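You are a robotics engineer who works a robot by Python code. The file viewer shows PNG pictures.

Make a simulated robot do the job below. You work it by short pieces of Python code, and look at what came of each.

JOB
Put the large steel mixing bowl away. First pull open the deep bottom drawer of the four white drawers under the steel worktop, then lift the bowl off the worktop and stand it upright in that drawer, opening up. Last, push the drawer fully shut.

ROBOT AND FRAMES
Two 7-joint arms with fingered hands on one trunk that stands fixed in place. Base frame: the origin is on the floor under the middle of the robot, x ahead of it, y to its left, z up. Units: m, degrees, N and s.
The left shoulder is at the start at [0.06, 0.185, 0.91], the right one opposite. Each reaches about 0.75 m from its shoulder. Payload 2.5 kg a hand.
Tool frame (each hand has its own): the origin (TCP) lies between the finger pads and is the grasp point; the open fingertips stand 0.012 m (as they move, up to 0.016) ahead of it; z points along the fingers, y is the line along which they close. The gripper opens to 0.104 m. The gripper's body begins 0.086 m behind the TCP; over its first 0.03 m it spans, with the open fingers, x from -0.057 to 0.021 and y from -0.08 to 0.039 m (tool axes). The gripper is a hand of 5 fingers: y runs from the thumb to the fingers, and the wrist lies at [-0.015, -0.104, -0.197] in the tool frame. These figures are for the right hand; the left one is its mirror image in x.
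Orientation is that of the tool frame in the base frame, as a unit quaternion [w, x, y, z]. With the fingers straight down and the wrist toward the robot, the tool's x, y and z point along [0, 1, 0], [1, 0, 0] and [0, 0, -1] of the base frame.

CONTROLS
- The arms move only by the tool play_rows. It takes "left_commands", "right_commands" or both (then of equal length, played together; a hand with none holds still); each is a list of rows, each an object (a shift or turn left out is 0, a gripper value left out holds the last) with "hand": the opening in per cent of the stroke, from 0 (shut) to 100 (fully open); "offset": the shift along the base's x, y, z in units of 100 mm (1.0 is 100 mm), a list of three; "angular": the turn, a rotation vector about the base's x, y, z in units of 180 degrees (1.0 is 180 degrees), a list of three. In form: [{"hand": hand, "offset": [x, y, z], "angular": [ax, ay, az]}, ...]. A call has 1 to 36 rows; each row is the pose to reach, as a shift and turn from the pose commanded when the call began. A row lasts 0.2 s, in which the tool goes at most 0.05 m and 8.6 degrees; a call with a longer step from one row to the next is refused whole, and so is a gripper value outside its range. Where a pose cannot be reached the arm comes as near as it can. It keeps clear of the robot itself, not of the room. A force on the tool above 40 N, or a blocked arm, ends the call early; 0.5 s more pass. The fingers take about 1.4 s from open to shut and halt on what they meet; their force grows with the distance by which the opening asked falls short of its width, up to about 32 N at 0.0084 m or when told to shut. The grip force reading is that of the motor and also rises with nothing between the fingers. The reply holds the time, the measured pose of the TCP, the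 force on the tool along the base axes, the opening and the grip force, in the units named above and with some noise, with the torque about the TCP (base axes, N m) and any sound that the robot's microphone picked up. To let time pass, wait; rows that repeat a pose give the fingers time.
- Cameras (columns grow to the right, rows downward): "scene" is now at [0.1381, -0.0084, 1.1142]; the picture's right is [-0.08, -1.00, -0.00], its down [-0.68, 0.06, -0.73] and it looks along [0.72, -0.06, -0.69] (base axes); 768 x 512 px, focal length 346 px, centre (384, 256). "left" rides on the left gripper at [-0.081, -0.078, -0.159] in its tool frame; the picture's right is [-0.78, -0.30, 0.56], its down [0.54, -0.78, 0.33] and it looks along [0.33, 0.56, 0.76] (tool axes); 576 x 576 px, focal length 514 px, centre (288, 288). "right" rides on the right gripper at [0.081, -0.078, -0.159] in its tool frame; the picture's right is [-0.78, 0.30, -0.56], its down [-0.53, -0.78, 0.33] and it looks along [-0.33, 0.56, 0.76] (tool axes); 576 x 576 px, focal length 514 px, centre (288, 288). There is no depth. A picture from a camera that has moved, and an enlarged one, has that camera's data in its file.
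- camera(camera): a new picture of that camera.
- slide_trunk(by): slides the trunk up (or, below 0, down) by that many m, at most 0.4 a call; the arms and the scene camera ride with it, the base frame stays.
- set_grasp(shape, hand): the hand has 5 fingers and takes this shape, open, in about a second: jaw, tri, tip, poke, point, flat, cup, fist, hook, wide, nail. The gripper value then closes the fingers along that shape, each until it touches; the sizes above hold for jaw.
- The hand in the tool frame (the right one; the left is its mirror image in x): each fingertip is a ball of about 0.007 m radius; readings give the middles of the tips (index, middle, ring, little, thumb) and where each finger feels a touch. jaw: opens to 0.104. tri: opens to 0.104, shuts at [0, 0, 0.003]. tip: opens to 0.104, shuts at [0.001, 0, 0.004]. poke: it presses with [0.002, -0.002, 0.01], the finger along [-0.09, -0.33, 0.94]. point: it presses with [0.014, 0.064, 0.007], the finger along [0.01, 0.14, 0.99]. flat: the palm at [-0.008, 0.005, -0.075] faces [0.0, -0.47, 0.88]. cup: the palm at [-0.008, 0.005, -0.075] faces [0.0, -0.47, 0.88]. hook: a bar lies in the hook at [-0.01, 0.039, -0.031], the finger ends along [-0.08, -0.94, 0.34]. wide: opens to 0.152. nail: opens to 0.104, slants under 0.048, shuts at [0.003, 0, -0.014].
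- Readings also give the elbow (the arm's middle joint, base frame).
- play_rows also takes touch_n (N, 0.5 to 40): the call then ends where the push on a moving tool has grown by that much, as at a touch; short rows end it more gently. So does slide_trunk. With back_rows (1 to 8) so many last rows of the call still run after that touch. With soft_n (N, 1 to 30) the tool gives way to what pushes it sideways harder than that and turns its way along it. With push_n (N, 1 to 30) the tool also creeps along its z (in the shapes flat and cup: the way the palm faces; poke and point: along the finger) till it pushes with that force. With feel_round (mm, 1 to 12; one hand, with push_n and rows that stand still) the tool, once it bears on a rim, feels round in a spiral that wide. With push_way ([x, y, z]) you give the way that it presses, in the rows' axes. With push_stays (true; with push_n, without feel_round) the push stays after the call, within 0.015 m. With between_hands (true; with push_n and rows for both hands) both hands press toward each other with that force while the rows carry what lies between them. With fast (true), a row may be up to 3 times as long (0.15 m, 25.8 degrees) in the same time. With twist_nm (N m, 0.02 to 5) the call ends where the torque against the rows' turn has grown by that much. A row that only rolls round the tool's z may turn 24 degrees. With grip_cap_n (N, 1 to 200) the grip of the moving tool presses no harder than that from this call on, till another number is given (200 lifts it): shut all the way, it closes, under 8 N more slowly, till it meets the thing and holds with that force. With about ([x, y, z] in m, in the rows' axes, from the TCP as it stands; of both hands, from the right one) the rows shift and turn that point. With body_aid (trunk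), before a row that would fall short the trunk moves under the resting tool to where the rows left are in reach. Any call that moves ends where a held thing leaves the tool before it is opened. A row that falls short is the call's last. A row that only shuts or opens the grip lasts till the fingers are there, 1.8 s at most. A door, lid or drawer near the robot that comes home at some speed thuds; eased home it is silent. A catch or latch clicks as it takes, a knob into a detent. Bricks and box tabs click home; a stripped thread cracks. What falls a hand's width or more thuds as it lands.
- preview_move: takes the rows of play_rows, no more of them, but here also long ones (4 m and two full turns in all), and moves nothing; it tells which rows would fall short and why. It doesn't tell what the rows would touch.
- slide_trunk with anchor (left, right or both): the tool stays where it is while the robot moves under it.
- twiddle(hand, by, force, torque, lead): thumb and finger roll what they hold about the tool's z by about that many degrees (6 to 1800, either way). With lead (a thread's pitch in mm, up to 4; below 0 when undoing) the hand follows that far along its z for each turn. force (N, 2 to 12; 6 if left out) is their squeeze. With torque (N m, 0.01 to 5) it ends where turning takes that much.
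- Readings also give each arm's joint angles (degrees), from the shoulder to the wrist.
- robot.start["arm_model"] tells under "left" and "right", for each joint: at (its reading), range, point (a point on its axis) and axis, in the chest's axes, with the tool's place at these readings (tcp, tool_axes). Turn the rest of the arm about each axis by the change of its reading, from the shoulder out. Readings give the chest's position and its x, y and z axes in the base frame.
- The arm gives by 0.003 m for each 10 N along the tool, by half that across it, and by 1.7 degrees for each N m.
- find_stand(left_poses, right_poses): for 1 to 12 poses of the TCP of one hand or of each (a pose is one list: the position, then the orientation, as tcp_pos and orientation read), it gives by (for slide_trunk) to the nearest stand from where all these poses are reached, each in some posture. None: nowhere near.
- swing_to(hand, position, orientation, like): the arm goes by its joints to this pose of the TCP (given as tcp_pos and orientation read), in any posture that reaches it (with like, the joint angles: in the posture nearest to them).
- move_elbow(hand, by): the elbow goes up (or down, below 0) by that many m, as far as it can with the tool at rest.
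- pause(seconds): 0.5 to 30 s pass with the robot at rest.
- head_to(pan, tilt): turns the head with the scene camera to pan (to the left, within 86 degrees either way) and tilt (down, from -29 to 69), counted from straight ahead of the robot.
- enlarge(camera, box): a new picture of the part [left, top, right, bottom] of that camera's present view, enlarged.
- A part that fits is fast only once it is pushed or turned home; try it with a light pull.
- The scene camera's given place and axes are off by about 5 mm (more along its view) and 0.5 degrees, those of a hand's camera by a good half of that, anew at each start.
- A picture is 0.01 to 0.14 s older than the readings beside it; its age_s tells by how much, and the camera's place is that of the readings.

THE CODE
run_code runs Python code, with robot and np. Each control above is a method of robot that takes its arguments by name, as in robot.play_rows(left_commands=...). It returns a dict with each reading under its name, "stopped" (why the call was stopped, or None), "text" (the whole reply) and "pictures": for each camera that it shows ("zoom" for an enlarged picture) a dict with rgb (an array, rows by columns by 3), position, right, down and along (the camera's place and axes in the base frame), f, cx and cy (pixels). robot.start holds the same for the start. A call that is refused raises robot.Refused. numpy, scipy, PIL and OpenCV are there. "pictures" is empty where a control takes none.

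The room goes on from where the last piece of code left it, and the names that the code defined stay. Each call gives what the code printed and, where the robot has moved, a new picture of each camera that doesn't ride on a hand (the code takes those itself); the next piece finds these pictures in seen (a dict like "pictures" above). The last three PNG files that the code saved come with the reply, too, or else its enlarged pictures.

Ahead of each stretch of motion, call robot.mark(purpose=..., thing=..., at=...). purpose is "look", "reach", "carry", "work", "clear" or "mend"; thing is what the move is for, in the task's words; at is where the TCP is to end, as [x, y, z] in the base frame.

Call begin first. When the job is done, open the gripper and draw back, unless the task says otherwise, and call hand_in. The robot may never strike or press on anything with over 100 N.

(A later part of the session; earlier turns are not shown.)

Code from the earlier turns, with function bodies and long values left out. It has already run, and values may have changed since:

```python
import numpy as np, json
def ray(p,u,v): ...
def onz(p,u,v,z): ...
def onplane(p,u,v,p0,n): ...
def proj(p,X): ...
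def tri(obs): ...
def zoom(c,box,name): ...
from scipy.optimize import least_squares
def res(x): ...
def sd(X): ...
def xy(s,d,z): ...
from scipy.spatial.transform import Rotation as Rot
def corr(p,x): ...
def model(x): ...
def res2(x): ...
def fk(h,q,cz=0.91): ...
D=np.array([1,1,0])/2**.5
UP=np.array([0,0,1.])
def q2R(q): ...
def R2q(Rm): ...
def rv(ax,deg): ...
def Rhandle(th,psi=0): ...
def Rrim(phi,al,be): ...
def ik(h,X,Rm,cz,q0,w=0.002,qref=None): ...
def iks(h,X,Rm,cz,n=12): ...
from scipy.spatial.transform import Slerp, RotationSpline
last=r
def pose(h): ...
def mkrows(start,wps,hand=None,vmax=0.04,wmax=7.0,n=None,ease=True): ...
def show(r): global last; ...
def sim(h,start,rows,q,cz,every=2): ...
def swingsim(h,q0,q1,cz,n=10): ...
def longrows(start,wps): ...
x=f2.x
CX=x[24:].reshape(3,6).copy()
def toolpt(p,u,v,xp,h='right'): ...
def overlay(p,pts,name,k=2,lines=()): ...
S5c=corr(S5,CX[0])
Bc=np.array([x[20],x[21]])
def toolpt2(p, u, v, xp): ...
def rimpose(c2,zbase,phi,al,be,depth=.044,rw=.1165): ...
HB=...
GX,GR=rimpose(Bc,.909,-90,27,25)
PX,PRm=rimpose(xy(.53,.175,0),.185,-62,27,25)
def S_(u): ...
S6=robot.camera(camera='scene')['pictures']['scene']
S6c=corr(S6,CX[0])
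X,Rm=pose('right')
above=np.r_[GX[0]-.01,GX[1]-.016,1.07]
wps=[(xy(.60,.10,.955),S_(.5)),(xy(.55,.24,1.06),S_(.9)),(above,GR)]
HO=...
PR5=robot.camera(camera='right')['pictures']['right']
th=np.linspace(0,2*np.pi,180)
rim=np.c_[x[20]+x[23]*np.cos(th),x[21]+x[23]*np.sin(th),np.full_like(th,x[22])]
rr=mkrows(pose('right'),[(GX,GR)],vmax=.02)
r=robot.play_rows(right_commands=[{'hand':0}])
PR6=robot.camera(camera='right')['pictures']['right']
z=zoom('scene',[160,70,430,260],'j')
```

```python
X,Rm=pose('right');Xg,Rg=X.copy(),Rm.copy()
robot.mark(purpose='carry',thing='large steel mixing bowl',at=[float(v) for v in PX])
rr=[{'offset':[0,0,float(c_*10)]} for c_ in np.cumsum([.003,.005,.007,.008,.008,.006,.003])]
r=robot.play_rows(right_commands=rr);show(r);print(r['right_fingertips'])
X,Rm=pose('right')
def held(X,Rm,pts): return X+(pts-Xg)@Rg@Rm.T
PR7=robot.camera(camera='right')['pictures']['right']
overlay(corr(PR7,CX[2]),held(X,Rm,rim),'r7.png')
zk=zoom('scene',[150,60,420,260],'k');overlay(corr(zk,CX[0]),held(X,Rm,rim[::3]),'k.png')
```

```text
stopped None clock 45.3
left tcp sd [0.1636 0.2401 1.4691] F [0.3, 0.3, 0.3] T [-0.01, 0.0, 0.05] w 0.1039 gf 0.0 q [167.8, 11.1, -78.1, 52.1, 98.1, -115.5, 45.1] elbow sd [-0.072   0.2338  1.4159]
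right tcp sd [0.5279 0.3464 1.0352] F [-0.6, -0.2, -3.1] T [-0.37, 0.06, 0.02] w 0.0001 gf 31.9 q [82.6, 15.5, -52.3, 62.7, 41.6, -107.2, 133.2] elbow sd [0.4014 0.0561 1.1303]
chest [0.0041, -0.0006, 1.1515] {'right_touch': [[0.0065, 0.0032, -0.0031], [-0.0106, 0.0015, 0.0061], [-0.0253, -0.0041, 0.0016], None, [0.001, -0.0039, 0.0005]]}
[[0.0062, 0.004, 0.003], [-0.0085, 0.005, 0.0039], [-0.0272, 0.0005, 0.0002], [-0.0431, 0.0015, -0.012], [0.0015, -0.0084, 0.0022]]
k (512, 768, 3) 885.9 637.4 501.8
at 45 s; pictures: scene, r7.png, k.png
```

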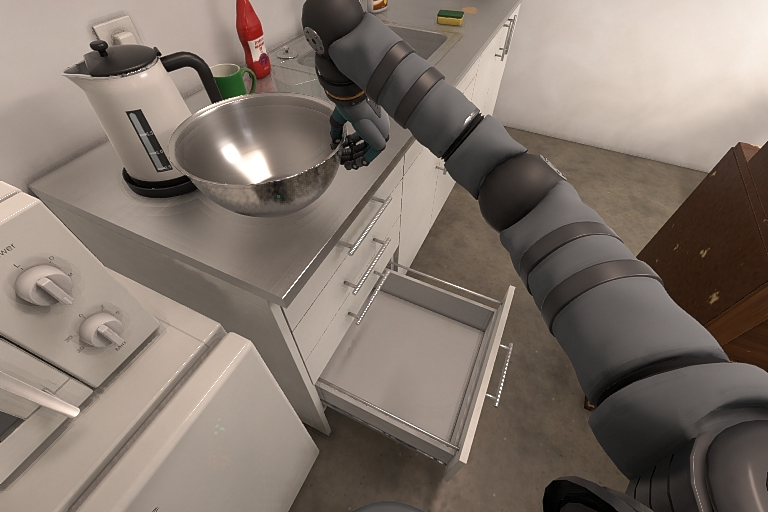

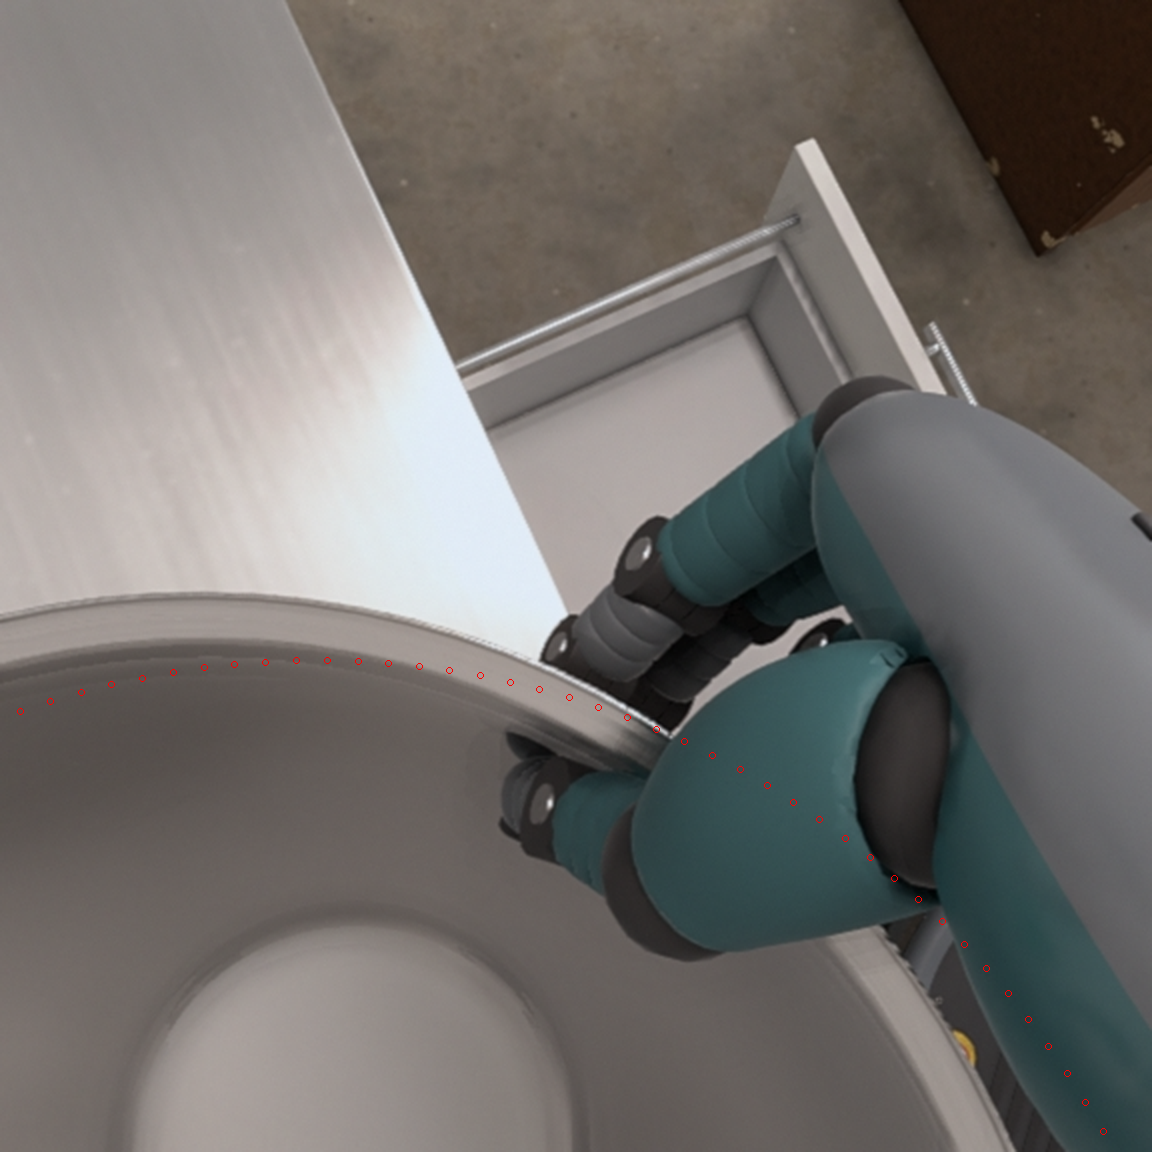

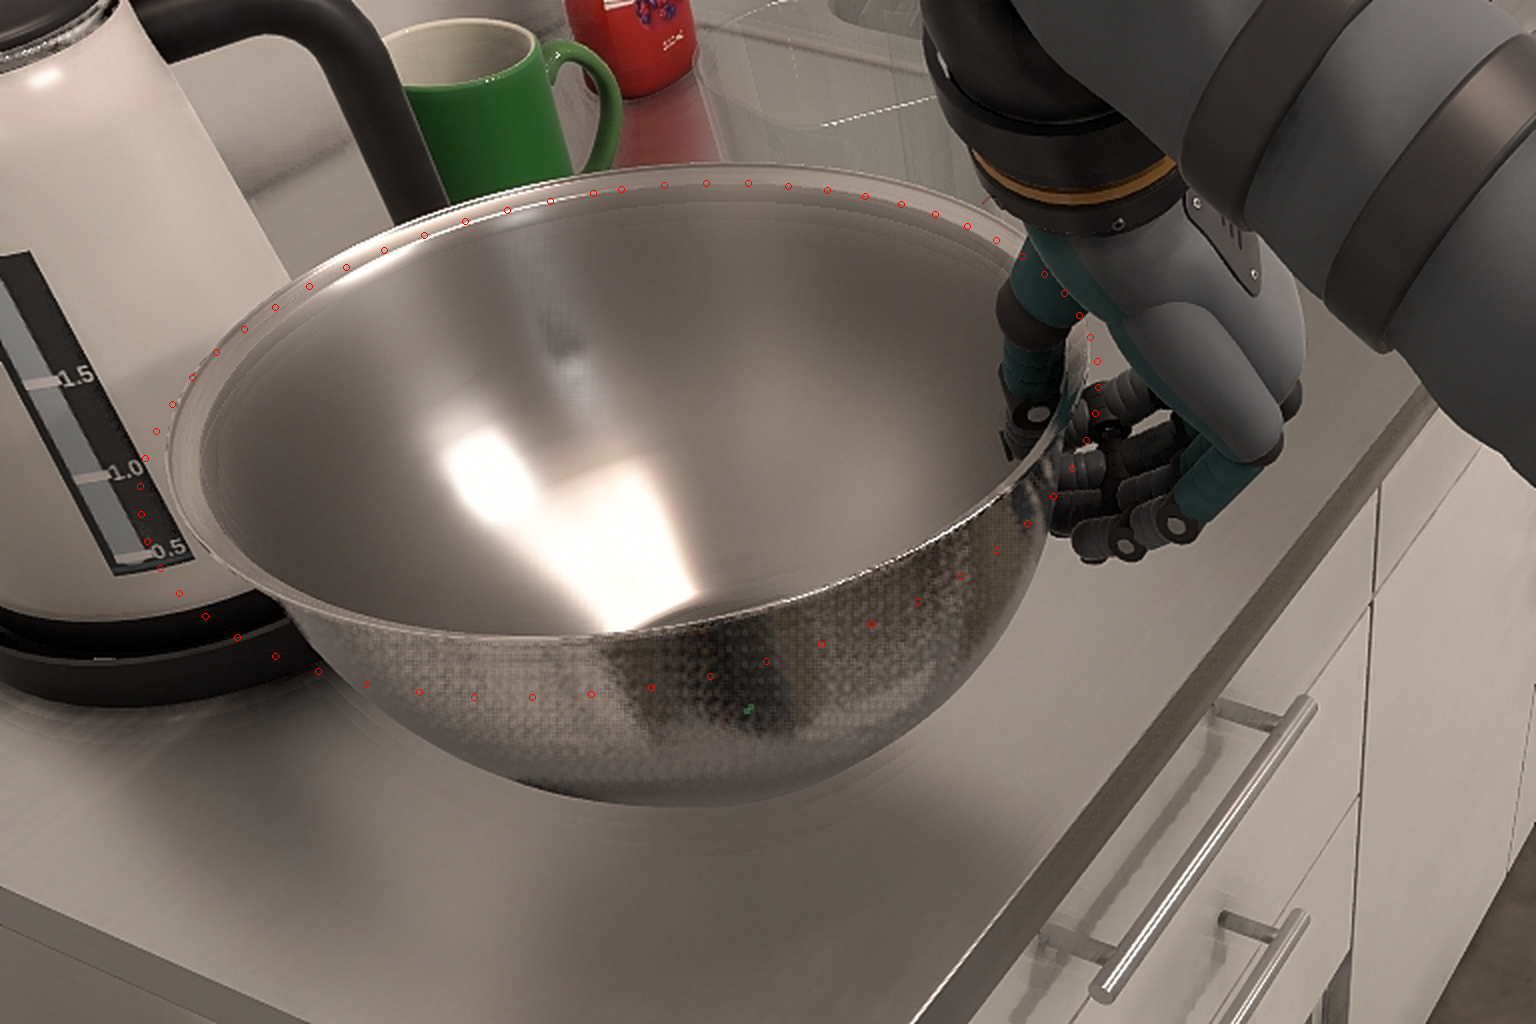

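```python
def circ(c_,n_,r_=.1305,N=721):
    n_=n_/np.linalg.norm(n_);u=np.cross(n_,[0,1,0]);u/=np.linalg.norm(u);v=np.cross(n_,u);t=np.linspace(0,2*np.pi,N)
    return c_+r_*(np.outer(np.cos(t),u)+np.outer(np.sin(t),v))
def fitrim(obs,c0):
    def rs(y):
        out=[];C3=circ(y[:3],np.array([y[3],y[4],1]))
        for p,pts,sg in obs:
            C=proj(p,C3)
            for q in pts:
                i=min(np.argmin(np.linalg.norm(C-q,axis=1)),719);t=C[i+1]-C[i];t/=np.linalg.norm(t)
                out.append((t[0]*(q[1]-C[i][1])-t[1]*(q[0]-C[i][0]))/sg)
        return out
    f=least_squares(rs,np.r_[c0,0,0],x_scale=.01);n_=np.array([f.x[3],f.x[4],1]);n_/=np.linalg.norm(n_)
    print('rim centre',f.x[:3],sd(f.x[:3]),'normal',n_,'tilt %.1f'%np.degrees(np.arccos(n_[2])),'rms %.2f'%np.sqrt(np.mean(f.fun**2)))
    return f.x[:3],n_
o1=(corr(zk,CX[0]),np.array([(166,460),(195,365),(290,278),(450,205),(600,170),(750,161),(900,182),(1020,235),(1088,350),(1040,455),(900,552),(750,613),(560,640),(400,630),(270,594),(195,535)])/2,1.)
o2=(corr(PR7,CX[2]),np.array([(0,617),(100,598),(220,591),(350,602),(480,637),(600,690),(668,733),(890,938),(960,1035),(1015,1148)])/2,2.)
c1,n1=fitrim([o1,o2],np.r_[Bc,1.075])
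z=zoom('right',[220,320,380,480],'m')
PL4=robot.camera(camera='left')['pictures']['left'];overlay(corr(PL4,CX[1]),circ(c1,n1,N=90),'l4.png')
```

```text
rim centre [ 0.6366 -0.0123  1.0726] [0.4588 0.4415 1.0726] normal [0.0069 0.0039 1.    ] tilt 0.5 rms 0.84
m (576, 576, 3) 1849.3 244.8 -115.2
at 45 s; pictures: m.png, l4.png
```

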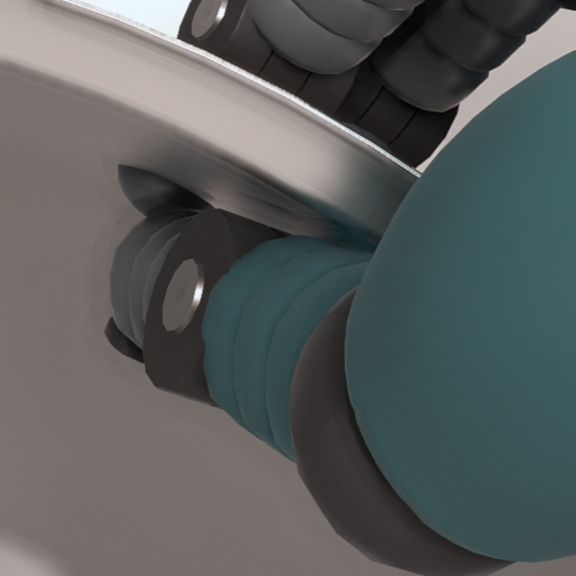

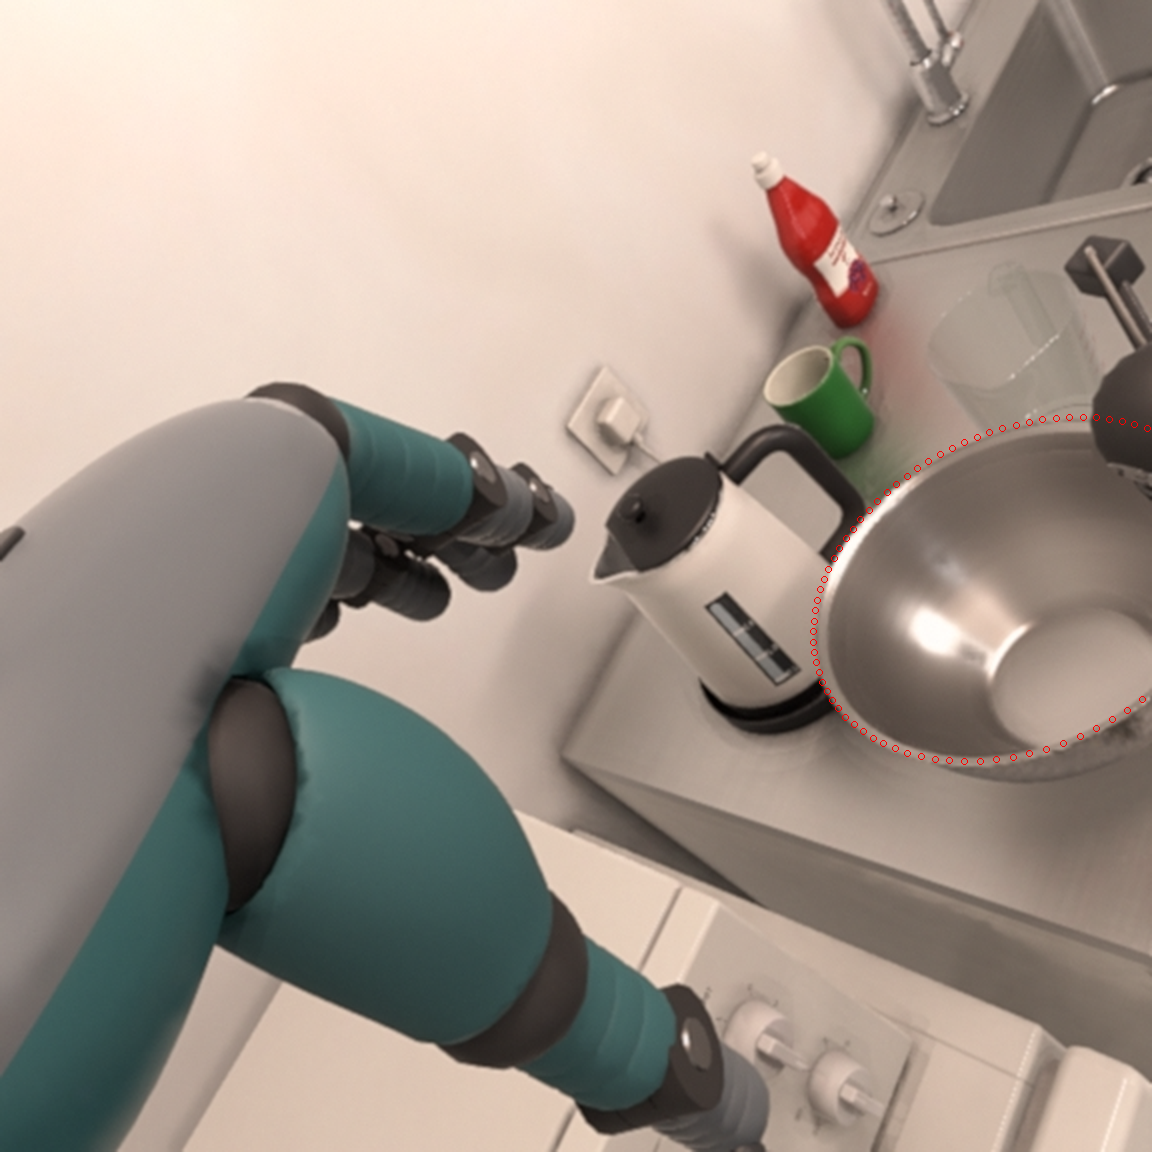

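```python
X,Rm=pose('right');cT=Rm.T@(c1-X);nT=Rm.T@n1;print(cT,nT);Rh=Rm.copy()
def bowlpose(s_,d__,zr,yaw):
    R_=rv(UP,yaw)@Rh;return xy(s_,d__,zr)-R_@cT,R_
for s_,d__,yaw in[(.53,.17,28),(.53,.17,35),(.52,.175,33),(.52,.18,40)]:
    Xp,Rp=bowlpose(s_,d__,.305,yaw);H=np.array([sd(Xp+Rp@p) for p in HB])
    for cz in(.66,.69):
        q,e=ik('right',Xp,Rp,cz,np.array([45,35,-35,45,50,-60,70.]));pts=fk('right',q,cz)[2]
        print(s_,d__,yaw,cz,round(e,2),np.round(q),'el',np.round(sd(pts[3]),3),'wr',np.round(sd(pts[5]),3),'hand dmin %.3f'%H[:,1].min())
wps=[bowlpose(.475,.33,1.078,9),bowlpose(.51,.20,1.065,24),bowlpose(.525,.165,.98,31),bowlpose(.525,.165,.80,32)]
rr=mkrows((X,Rm),wps,vmax=.02,wmax=3);print(len(rr))
print(robot.preview_move(right_commands=rr+longrows((X,Rm),[bowlpose(.525,.175,.305+1.15-.68,32)]))['text'].split('\n')[0])
q=sim('right',(X,Rm),rr,last['right_joint angles'],1.15,every=4)
pz=np.array([[.131,0],[.123,-.015],[.117,-.044],[.106,-.068],[.084,-.098],[.06,-.125]])
for i,row in enumerate(rr):
    Xi=X+np.array(row['offset'])/10;Ri=Rot.from_rotvec(np.array(row['angular'])*np.pi).as_matrix()@Rm;c_=sd(Xi+Ri@cT)
    cl=np.min(np.hypot(np.maximum(.323-(c_[1]+pz[:,0]),0),np.maximum(c_[2]+pz[:,1]-.909,0)))
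    if i%2==0: print(i,c_,'clear %.3f'%cl)
```

```text
[ 0.0084 -0.1204  0.0252] [ 0.3849 -0.4561 -0.8024]
0.53 0.17 28 0.66 0.0 [ 36.  45. -31.  60.  53. -60.  73.] el [ 0.395 -0.128  0.51 ] wr [0.592 0.03  0.468] hand dmin 0.001
0.53 0.17 28 0.69 0.0 [ 36.  42. -32.  53.  53. -55.  70.] el [ 0.391 -0.115  0.532] wr [0.592 0.03  0.468] hand dmin 0.001
0.53 0.17 35 0.66 0.0 [ 41.  42. -32.  50.  56. -59.  60.] el [ 0.401 -0.104  0.515] wr [0.609 0.038 0.468] hand dmin 0.020
0.53 0.17 35 0.69 0.0 [ 42.  38. -32.  42.  56. -54.  55.] el [ 0.398 -0.087  0.538] wr [0.609 0.038 0.468] hand dmin 0.020
0.52 0.175 33 0.66 0.0 [ 38.  43. -32.  57.  54. -60.  67.] el [ 0.397 -0.117  0.51 ] wr [0.594 0.041 0.468] hand dmin 0.019
0.52 0.175 33 0.69 0.0 [ 38.  40. -33.  50.  54. -55.  63.] el [ 0.393 -0.103  0.532] wr [0.594 0.041 0.468] hand dmin 0.019
0.52 0.18 40 0.66 0.0 [ 44.  39. -33.  46.  57. -60.  54.] el [ 0.403 -0.086  0.516] wr [0.61  0.056 0.468] hand dmin 0.045
0.52 0.18 40 0.69 0.0 [ 45.  35. -33.  37.  57. -54.  48.] el [ 0.399 -0.068  0.541] wr [0.61  0.056 0.468] hand dmin 0.045
27
every row is in reach
0 0.0 [  82.   16.  -52.   63.   42. -107.  132.] el [0.4027 0.0541 1.1279] wr [0.4501 0.2807 1.2367]
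4 0.0 [  77.   32.  -48.   79.   48. -109.  125.] el [ 0.4311 -0.0141  1.112 ] wr [0.4777 0.2017 1.2411]
8 0.0 [  72.   47.  -42.   86.   56. -105.  109.] el [ 0.4405 -0.0894  1.1054] wr [0.5221 0.1133 1.2384]
12 0.0 [ 67.  56. -38.  81.  63. -97.  90.] el [ 0.4363 -0.1343  1.104 ] wr [0.5683 0.0497 1.2228]
16 0.0 [ 56.  59. -38.  77.  65. -82.  79.] el [ 0.4264 -0.1542  1.0796] wr [0.5946 0.0282 1.1417]
20 0.0 [ 47.  57. -40.  73.  64. -71.  77.] el [ 0.4177 -0.1551  1.0542] wr [0.5959 0.028  1.0649]
24 0.0 [ 41.  51. -42.  63.  62. -59.  73.] el [ 0.4085 -0.1395  1.026 ] wr [0.5968 0.0289 0.9856]
26 0.0 [ 41.  49. -42.  58.  62. -56.  70.] el [ 0.4057 -0.1313  1.0178] wr [0.597  0.0294 0.9634]
0 [0.4593 0.434  1.0734] clear 0.039
2 [0.4633 0.3969 1.0764] clear 0.042
4 [0.47   0.355  1.0778] clear 0.044
6 [0.4783 0.3122 1.0778] clear 0.044
8 [0.4906 0.2636 1.0751] clear 0.041
10 [0.5038 0.2199 1.0697] clear 0.056
12 [0.5133 0.193  1.0594] clear 0.070
14 [0.5221 0.1753 1.0223] clear 0.062
16 [0.525  0.165  0.9784] clear 0.048
18 [0.5252 0.1646 0.9402] clear 0.039
20 [0.5252 0.1643 0.9016] clear 0.028
22 [0.5252 0.1643 0.8623] clear 0.028
24 [0.5251 0.1646 0.8223] clear 0.027
26 [0.525 0.165 0.8  ] clear 0.027
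at 45 s; pictures: scene
```

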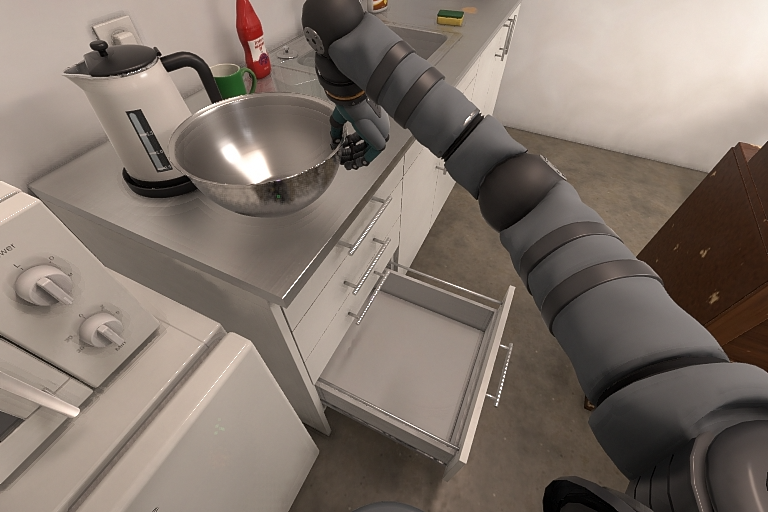

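```python
wps=[bowlpose(.475,.33,1.078,10),bowlpose(.505,.195,1.065,27),bowlpose(.525,.16,.98,36),bowlpose(.525,.16,.785,38)]
rr=mkrows((X,Rm),wps,vmax=.02,wmax=3)
pv=robot.preview_move(right_commands=rr+longrows((X,Rm),[bowlpose(.525,.18,.785,38)]))['text'].split('\n')[0];print(len(rr),pv)
assert pv.startswith('every')
robot.mark(purpose='carry',thing='large steel mixing bowl',at=[float(v) for v in bowlpose(.525,.175,.305,38)[0]])
r=robot.play_rows(right_commands=rr);show(r);print(r['right_fingertips'])
def chk(tag):
    global Sx,PRx
    X,Rm=pose('right');C=circ(X+Rm@cT,Rm@nT,N=90)
    Sx=corr(robot.camera(camera='scene')['pictures']['scene'],CX[0]);PRx=corr(robot.camera(camera='right')['pictures']['right'],CX[2])
    overlay(Sx,C,f's{tag}.png');overlay(PRx,C,f'r{tag}.png');print('predicted rim centre',sd(X+Rm@cT),Rm@nT)
chk('8')
```

```text
28 every row is in reach
stopped None clock 51.5
left tcp sd [0.165  0.2389 1.4699] F [-0.7, 0.6, 0.5] T [0.0, -0.03, -0.01] w 0.1039 gf 0.0 q [167.4, 11.6, -77.8, 53.1, 97.9, -115.5, 45.6] elbow sd [-0.0748  0.2355  1.416 ]
right tcp sd [0.6375 0.1269 0.7459] F [1.1, -0.4, -3.4] T [-0.37, -0.18, -0.02] w 0.0001 gf 32.3 q [43.5, 45.0, -43.5, 49.0, 66.3, -53.9, 57.3] elbow sd [ 0.4039 -0.1138  1.0166]
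chest [0.0038, -0.0017, 1.1518] {'right_touch': [[0.0063, 0.0042, -0.002], [-0.0108, 0.0009, 0.0052], [-0.0252, -0.0041, 0.0005], None, [-0.0002, -0.0026, 0.0012]]}
[[0.005, 0.0058, 0.0029], [-0.0114, 0.0053, 0.0034], [-0.0272, 0.0, -0.0008], [-0.0431, 0.0015, -0.012], [0.0001, -0.0078, 0.002]]
predicted rim centre [0.5247 0.1594 0.7836] [0.0052 0.0051 1.    ]
at 51 s; pictures: scene, s8.png, r8.png
```

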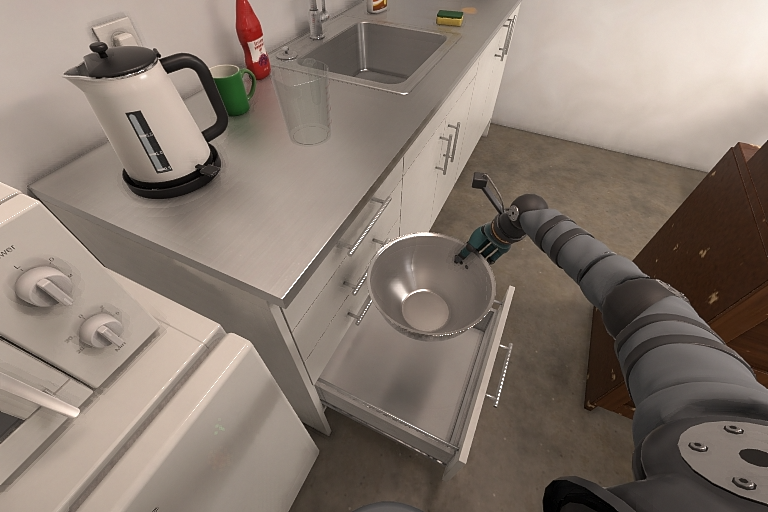

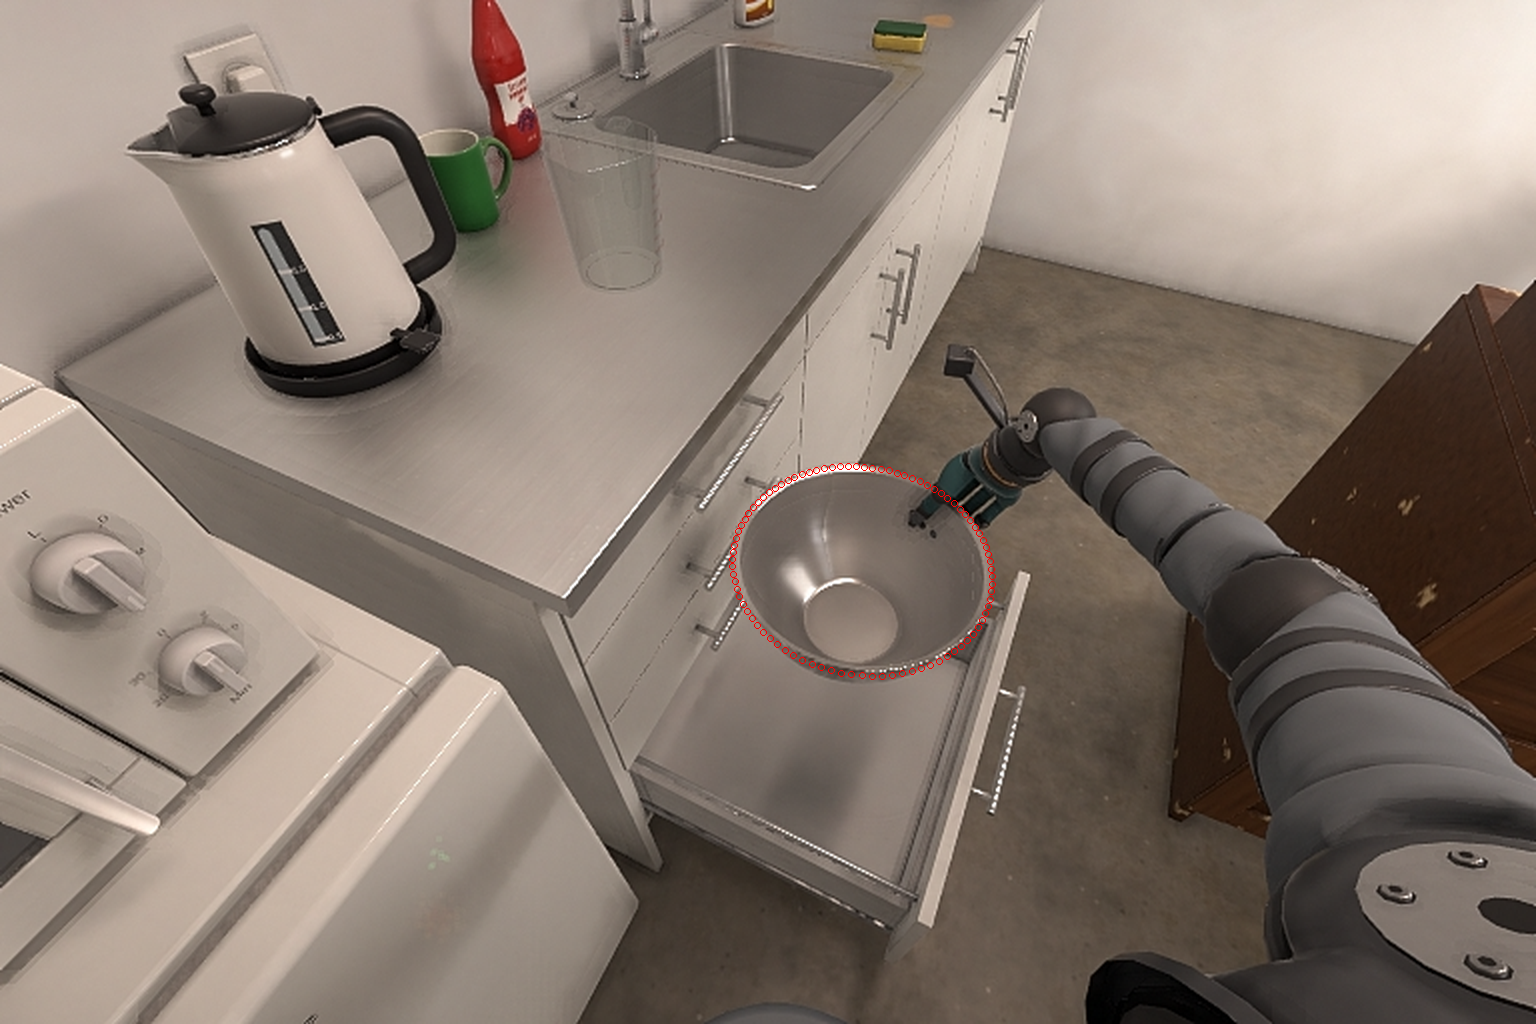

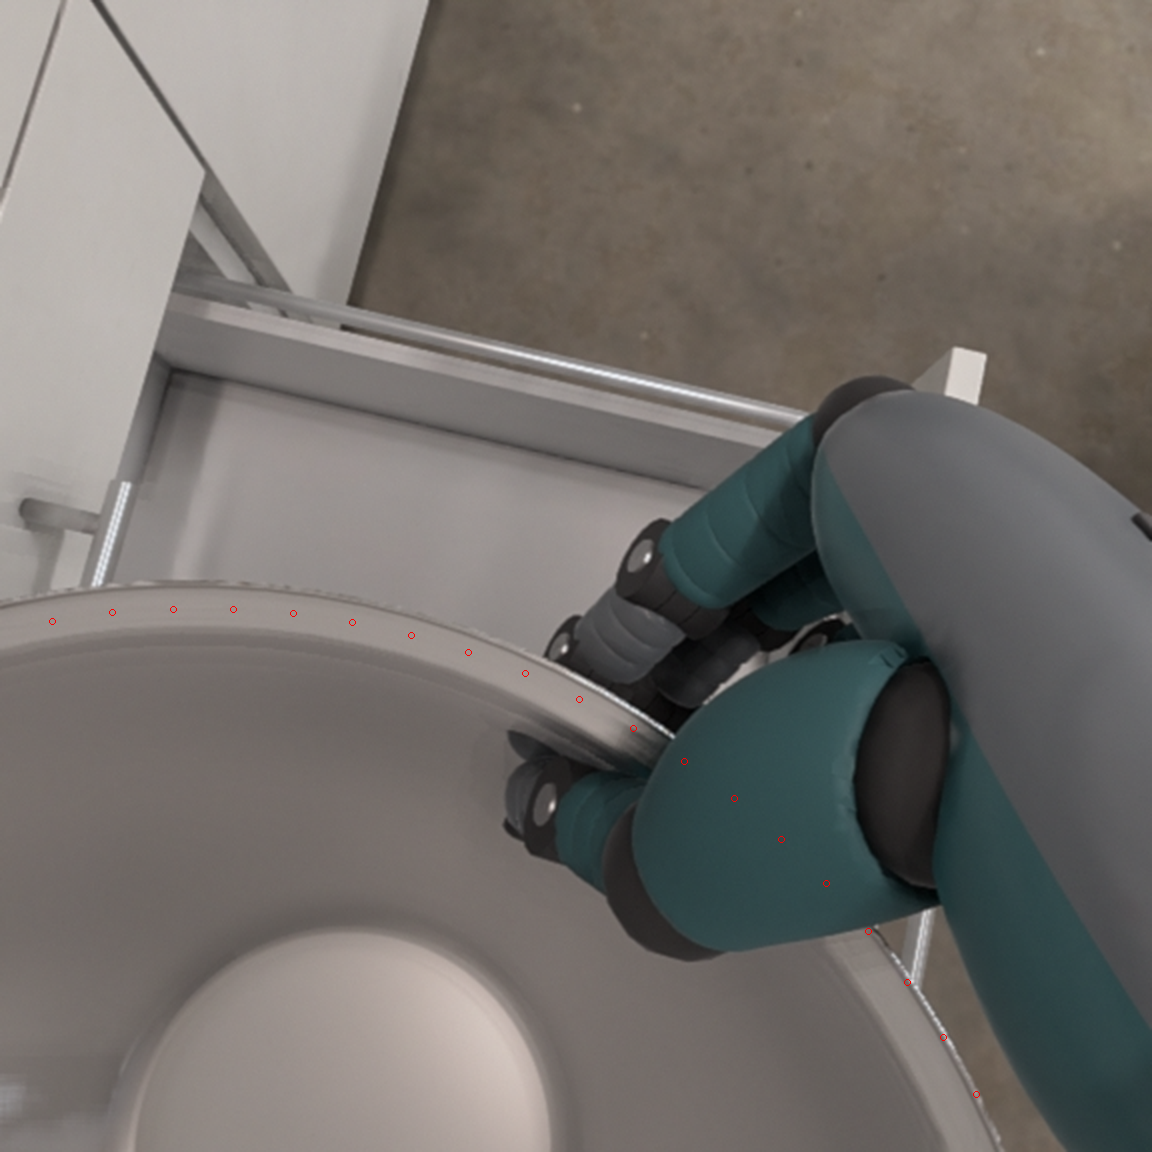

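```python
def armclear(q,cz):
    pts=fk('right',q,cz)[2];P=np.array([sd(p) for p in pts]);out=[]
    for A,B in((P[4],P[5]),(P[3],P[4])):
        L_=A+np.outer(np.linspace(0,1,50),B-A);out.append(np.min(np.hypot(np.maximum(np.abs(L_[:,1]+.034)-.009,0),L_[:,2]-.44)))
    return np.round(out,3)
print('forearm axis to front top at set-down',armclear(last['right_joint angles'],1.1518-.48))
r=robot.slide_trunk(by=-0.4);show(r);print(r['right_fingertips'])
chk('9')
X,Rm=pose('right')
for dd,dzz in[(0,0),(.015,0),(.025,0),(.02,-.008)]:
    q,e=ik('right',X+D*dd+UP*dzz,Rm,.752,np.array(last['right_joint angles']));print(dd,dzz,e,np.round(q),armclear(q,.752-.08-dzz))
```

```text
forearm axis to front top at set-down [0.048 0.077]
stopped None clock 56.9
left tcp sd [0.164  0.2402 1.0691] F [1.0, -0.1, -0.4] T [0.02, 0.01, -0.02] w 0.1039 gf 0.0 q [167.2, 12.1, -77.9, 54.3, 98.3, -115.3, 46.3] elbow sd [-0.0741  0.24    1.0147]
right tcp sd [0.6357 0.1266 0.3479] F [-1.2, -0.3, -3.2] T [-0.33, -0.17, 0.04] w 0.0007 gf 32.1 q [43.6, 44.7, -43.4, 48.3, 66.3, -53.8, 56.8] elbow sd [ 0.4064 -0.1133  0.6196]
chest [0.0025, -0.0019, 0.7555] {'right_touch': [[0.0052, 0.0019, 0.0028], [-0.0087, 0.0024, 0.0046], [-0.0261, -0.0044, 0.0008], None, [0.0007, -0.003, 0.0001]]}
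[[0.005, 0.0058, 0.0029], [-0.0093, 0.0062, 0.0033], [-0.0272, 0.0, -0.0008], [-0.0431, 0.0015, -0.012], [0.001, -0.007, 0.0018]]
predicted rim centre [0.5229 0.1591 0.3856] [0.0052 0.0051 1.    ]
0 0 5.482483592673457e-06 [ 44.  45. -43.  48.  66. -54.  57.] [0.047 0.075]
0.015 0 0.00015160091661803565 [ 46.  42. -44.  46.  65. -54.  57.] [0.052 0.07 ]
0.025 0 0.00027628250970176824 [ 47.  40. -45.  44.  64. -54.  57.] [0.055 0.068]
0.02 -0.008 0.00037428497195101545 [ 46.  40. -44.  42.  65. -53.  56.] [0.056 0.072]
at 57 s; pictures: scene, s9.png, r9.png
```

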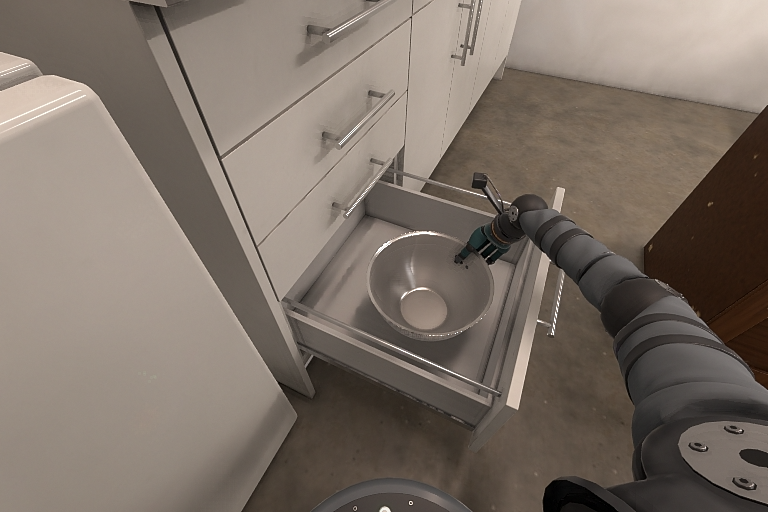

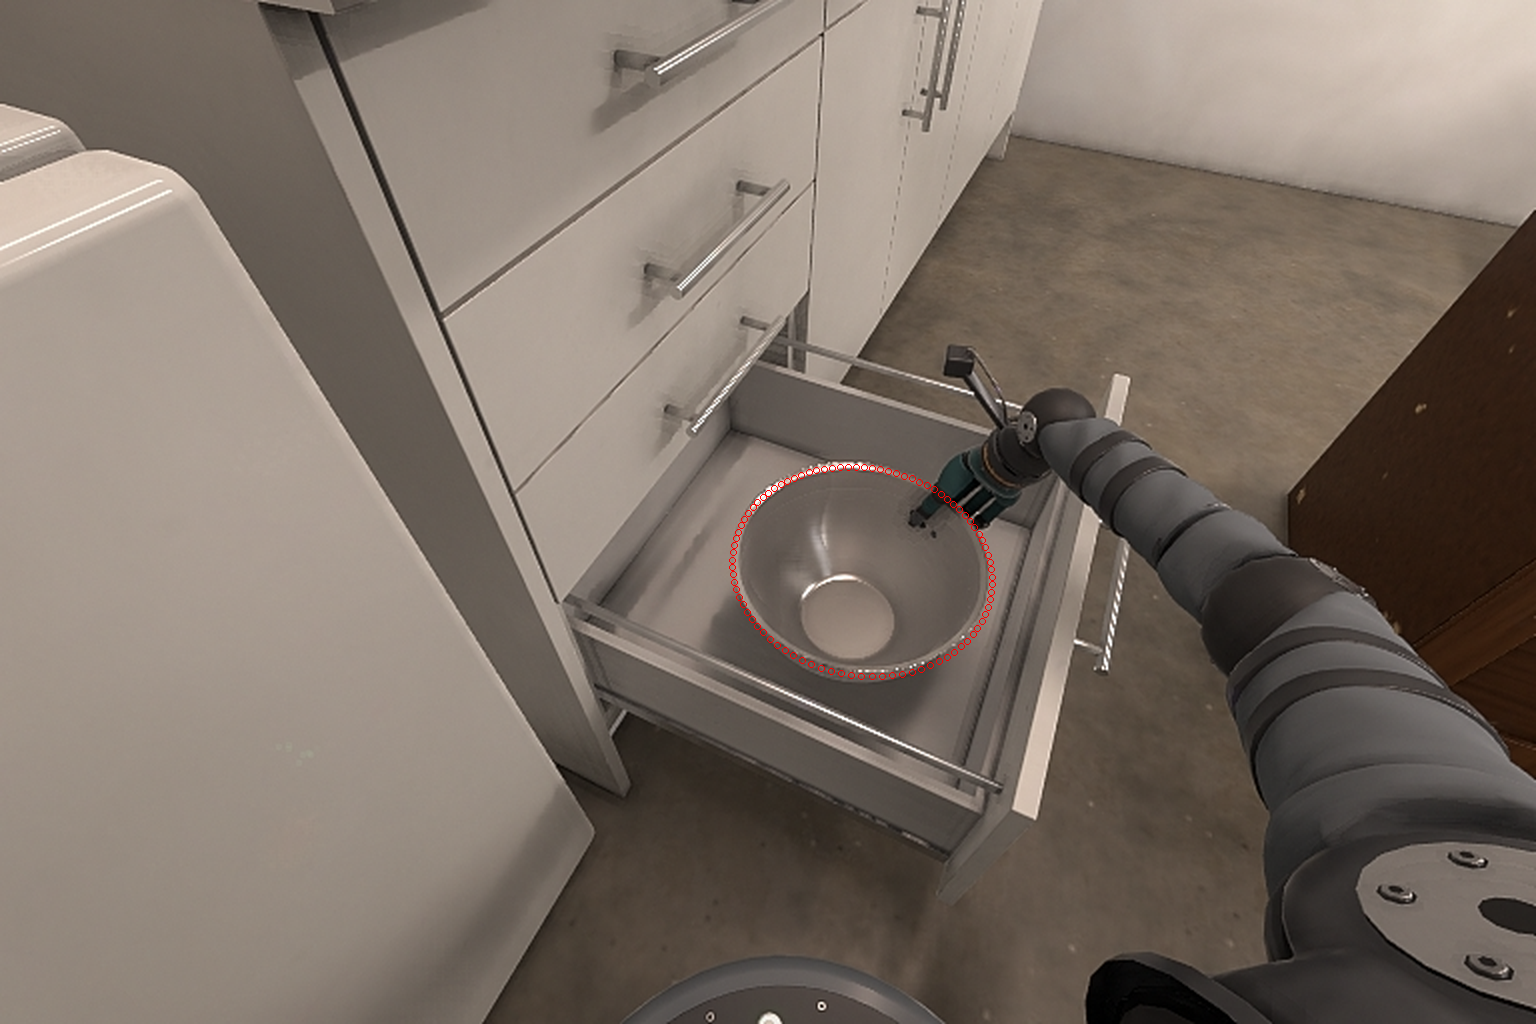

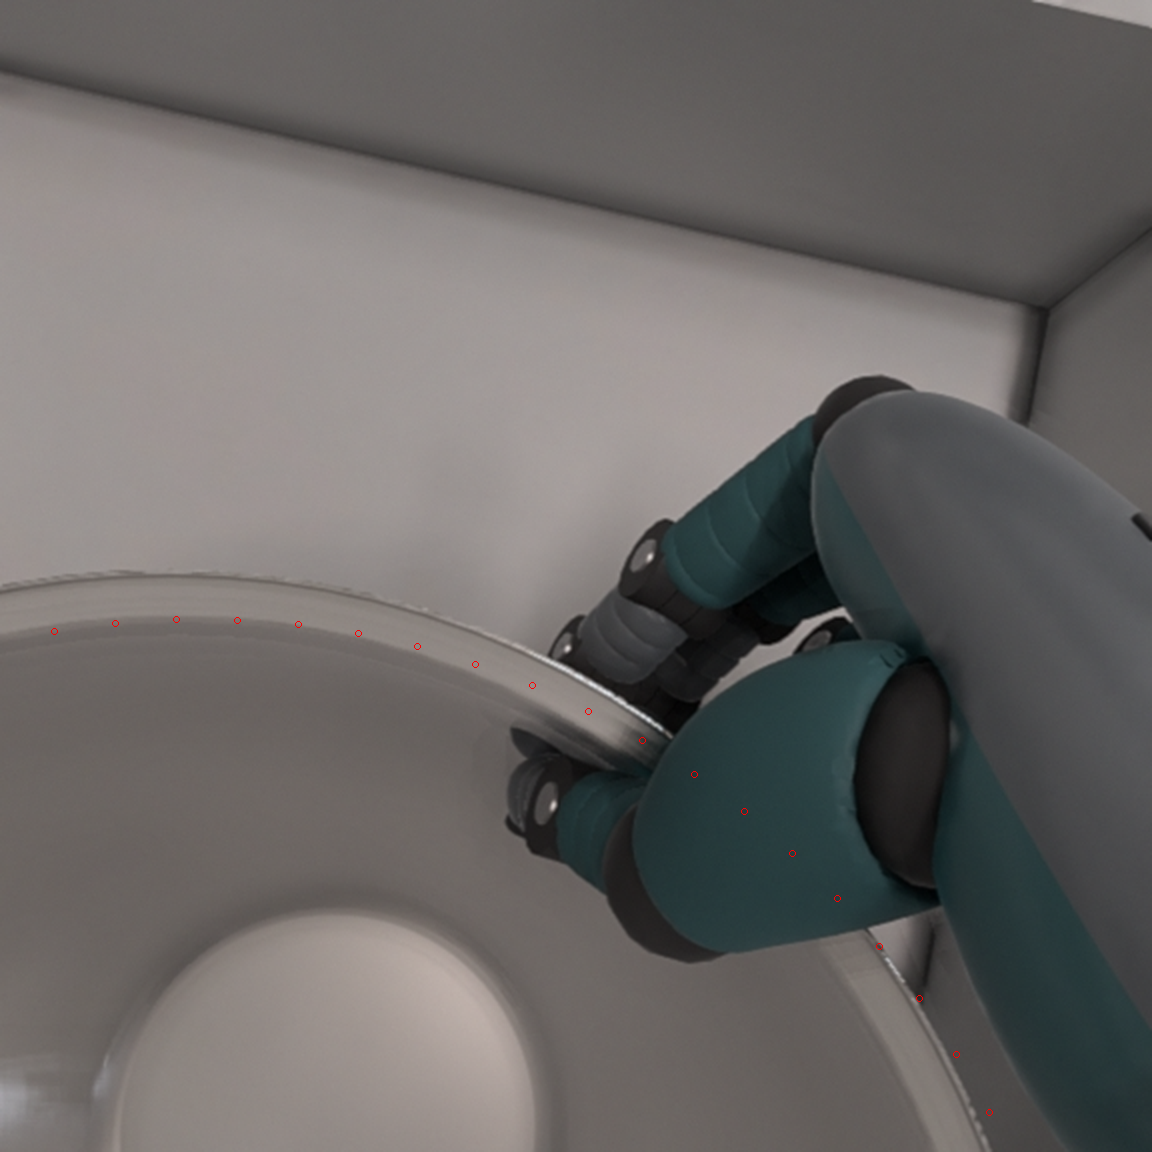

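```python
X,Rm=pose('right')
rr=mkrows((X,Rm),[(X+D*.025-UP*.008,Rm)],n=4)
print(robot.preview_move(right_commands=rr)['text'].split('\n')[0])
robot.mark(purpose='carry',thing='large steel mixing bowl',at=[float(v) for v in X+D*.025-UP*.081])
r=robot.play_rows(right_commands=rr);show(r)
assert r['stopped'] is None
r=robot.slide_trunk(by=-0.076,touch_n=3);show(r);print(r['text'][:300])
chk('10')
```

```text
every row is in reach
stopped None clock 58.2
left tcp sd [0.1639 0.2401 1.069 ] F [0.4, 0.3, 0.1] T [0.0, -0.04, -0.03] w 0.1039 gf 0.0 q [167.2, 12.1, -77.9, 54.3, 98.3, -115.3, 46.4] elbow sd [-0.0741  0.24    1.0147]
right tcp sd [0.6367 0.1527 0.3375] F [0.3, -0.1, -2.9] T [-0.34, -0.17, 0.0] w 0.0007 gf 32.3 q [47.1, 38.9, -44.4, 40.9, 64.5, -52.5, 55.5] elbow sd [ 0.4055 -0.08    0.6192]
chest [0.0026, -0.0018, 0.7554] {'right_touch': [[0.0037, 0.0022, 0.0029], [-0.0096, 0.0021, 0.0041], [-0.0262, -0.0046, 0.0011], None, [0.0003, -0.0027, -0.0002]]}
stopped the force on the tool changed by as much as was asked; the commanded pose is now the measured one clock 63.1
left tcp sd [0.165  0.2415 0.9987] F [-0.5, 0.0, 0.4] T [-0.01, 0.02, -0.01] w 0.1039 gf 0.1 q [167.5, 11.5, -78.3, 52.6, 98.1, -115.2, 45.2] elbow sd [-0.0752  0.2349  0.9423]
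right tcp sd [0.6368 0.1529 0.268 ] F [0.0, 0.6, -1.5] T [-0.22, -0.08, 0.0] w 0.0002 gf 31.7 q [47.5, 39.2, -44.4, 41.2, 64.7, -53.2, 55.6] elbow sd [ 0.4043 -0.0832  0.5453]
chest [0.0015, -0.0018, 0.6809] {'right_touch': [[0.0059, 0.0022, 0.0011], [-0.0104, 0.0007, 0.0045], [-0.0262, -0.0045, 0.001], None, [0.0001, -0.003, 0.001]]}
clock: 63.1
left_tcp_pos: [0.2875, 0.0541, 0.9987]
left_orientation: [0.115, 0.697, 0.698, 0.115]
left_force: [-0.5, 0.0, 0.4]
left_ft_torque: [-0.01, 0.02, -0.01]
left_grip_width: 0.1039
left_grip_force: 0.1
left_shape: jaw
left_fingertips: [[-0.0065, 0.057, 0.0027], [0.0117, 0.0593, 0.0052], [0.02
predicted rim centre [0.5241 0.1852 0.3063] [0.0078 0.0014 1.    ]
at 63 s; pictures: scene, s10.png, r10.png
```

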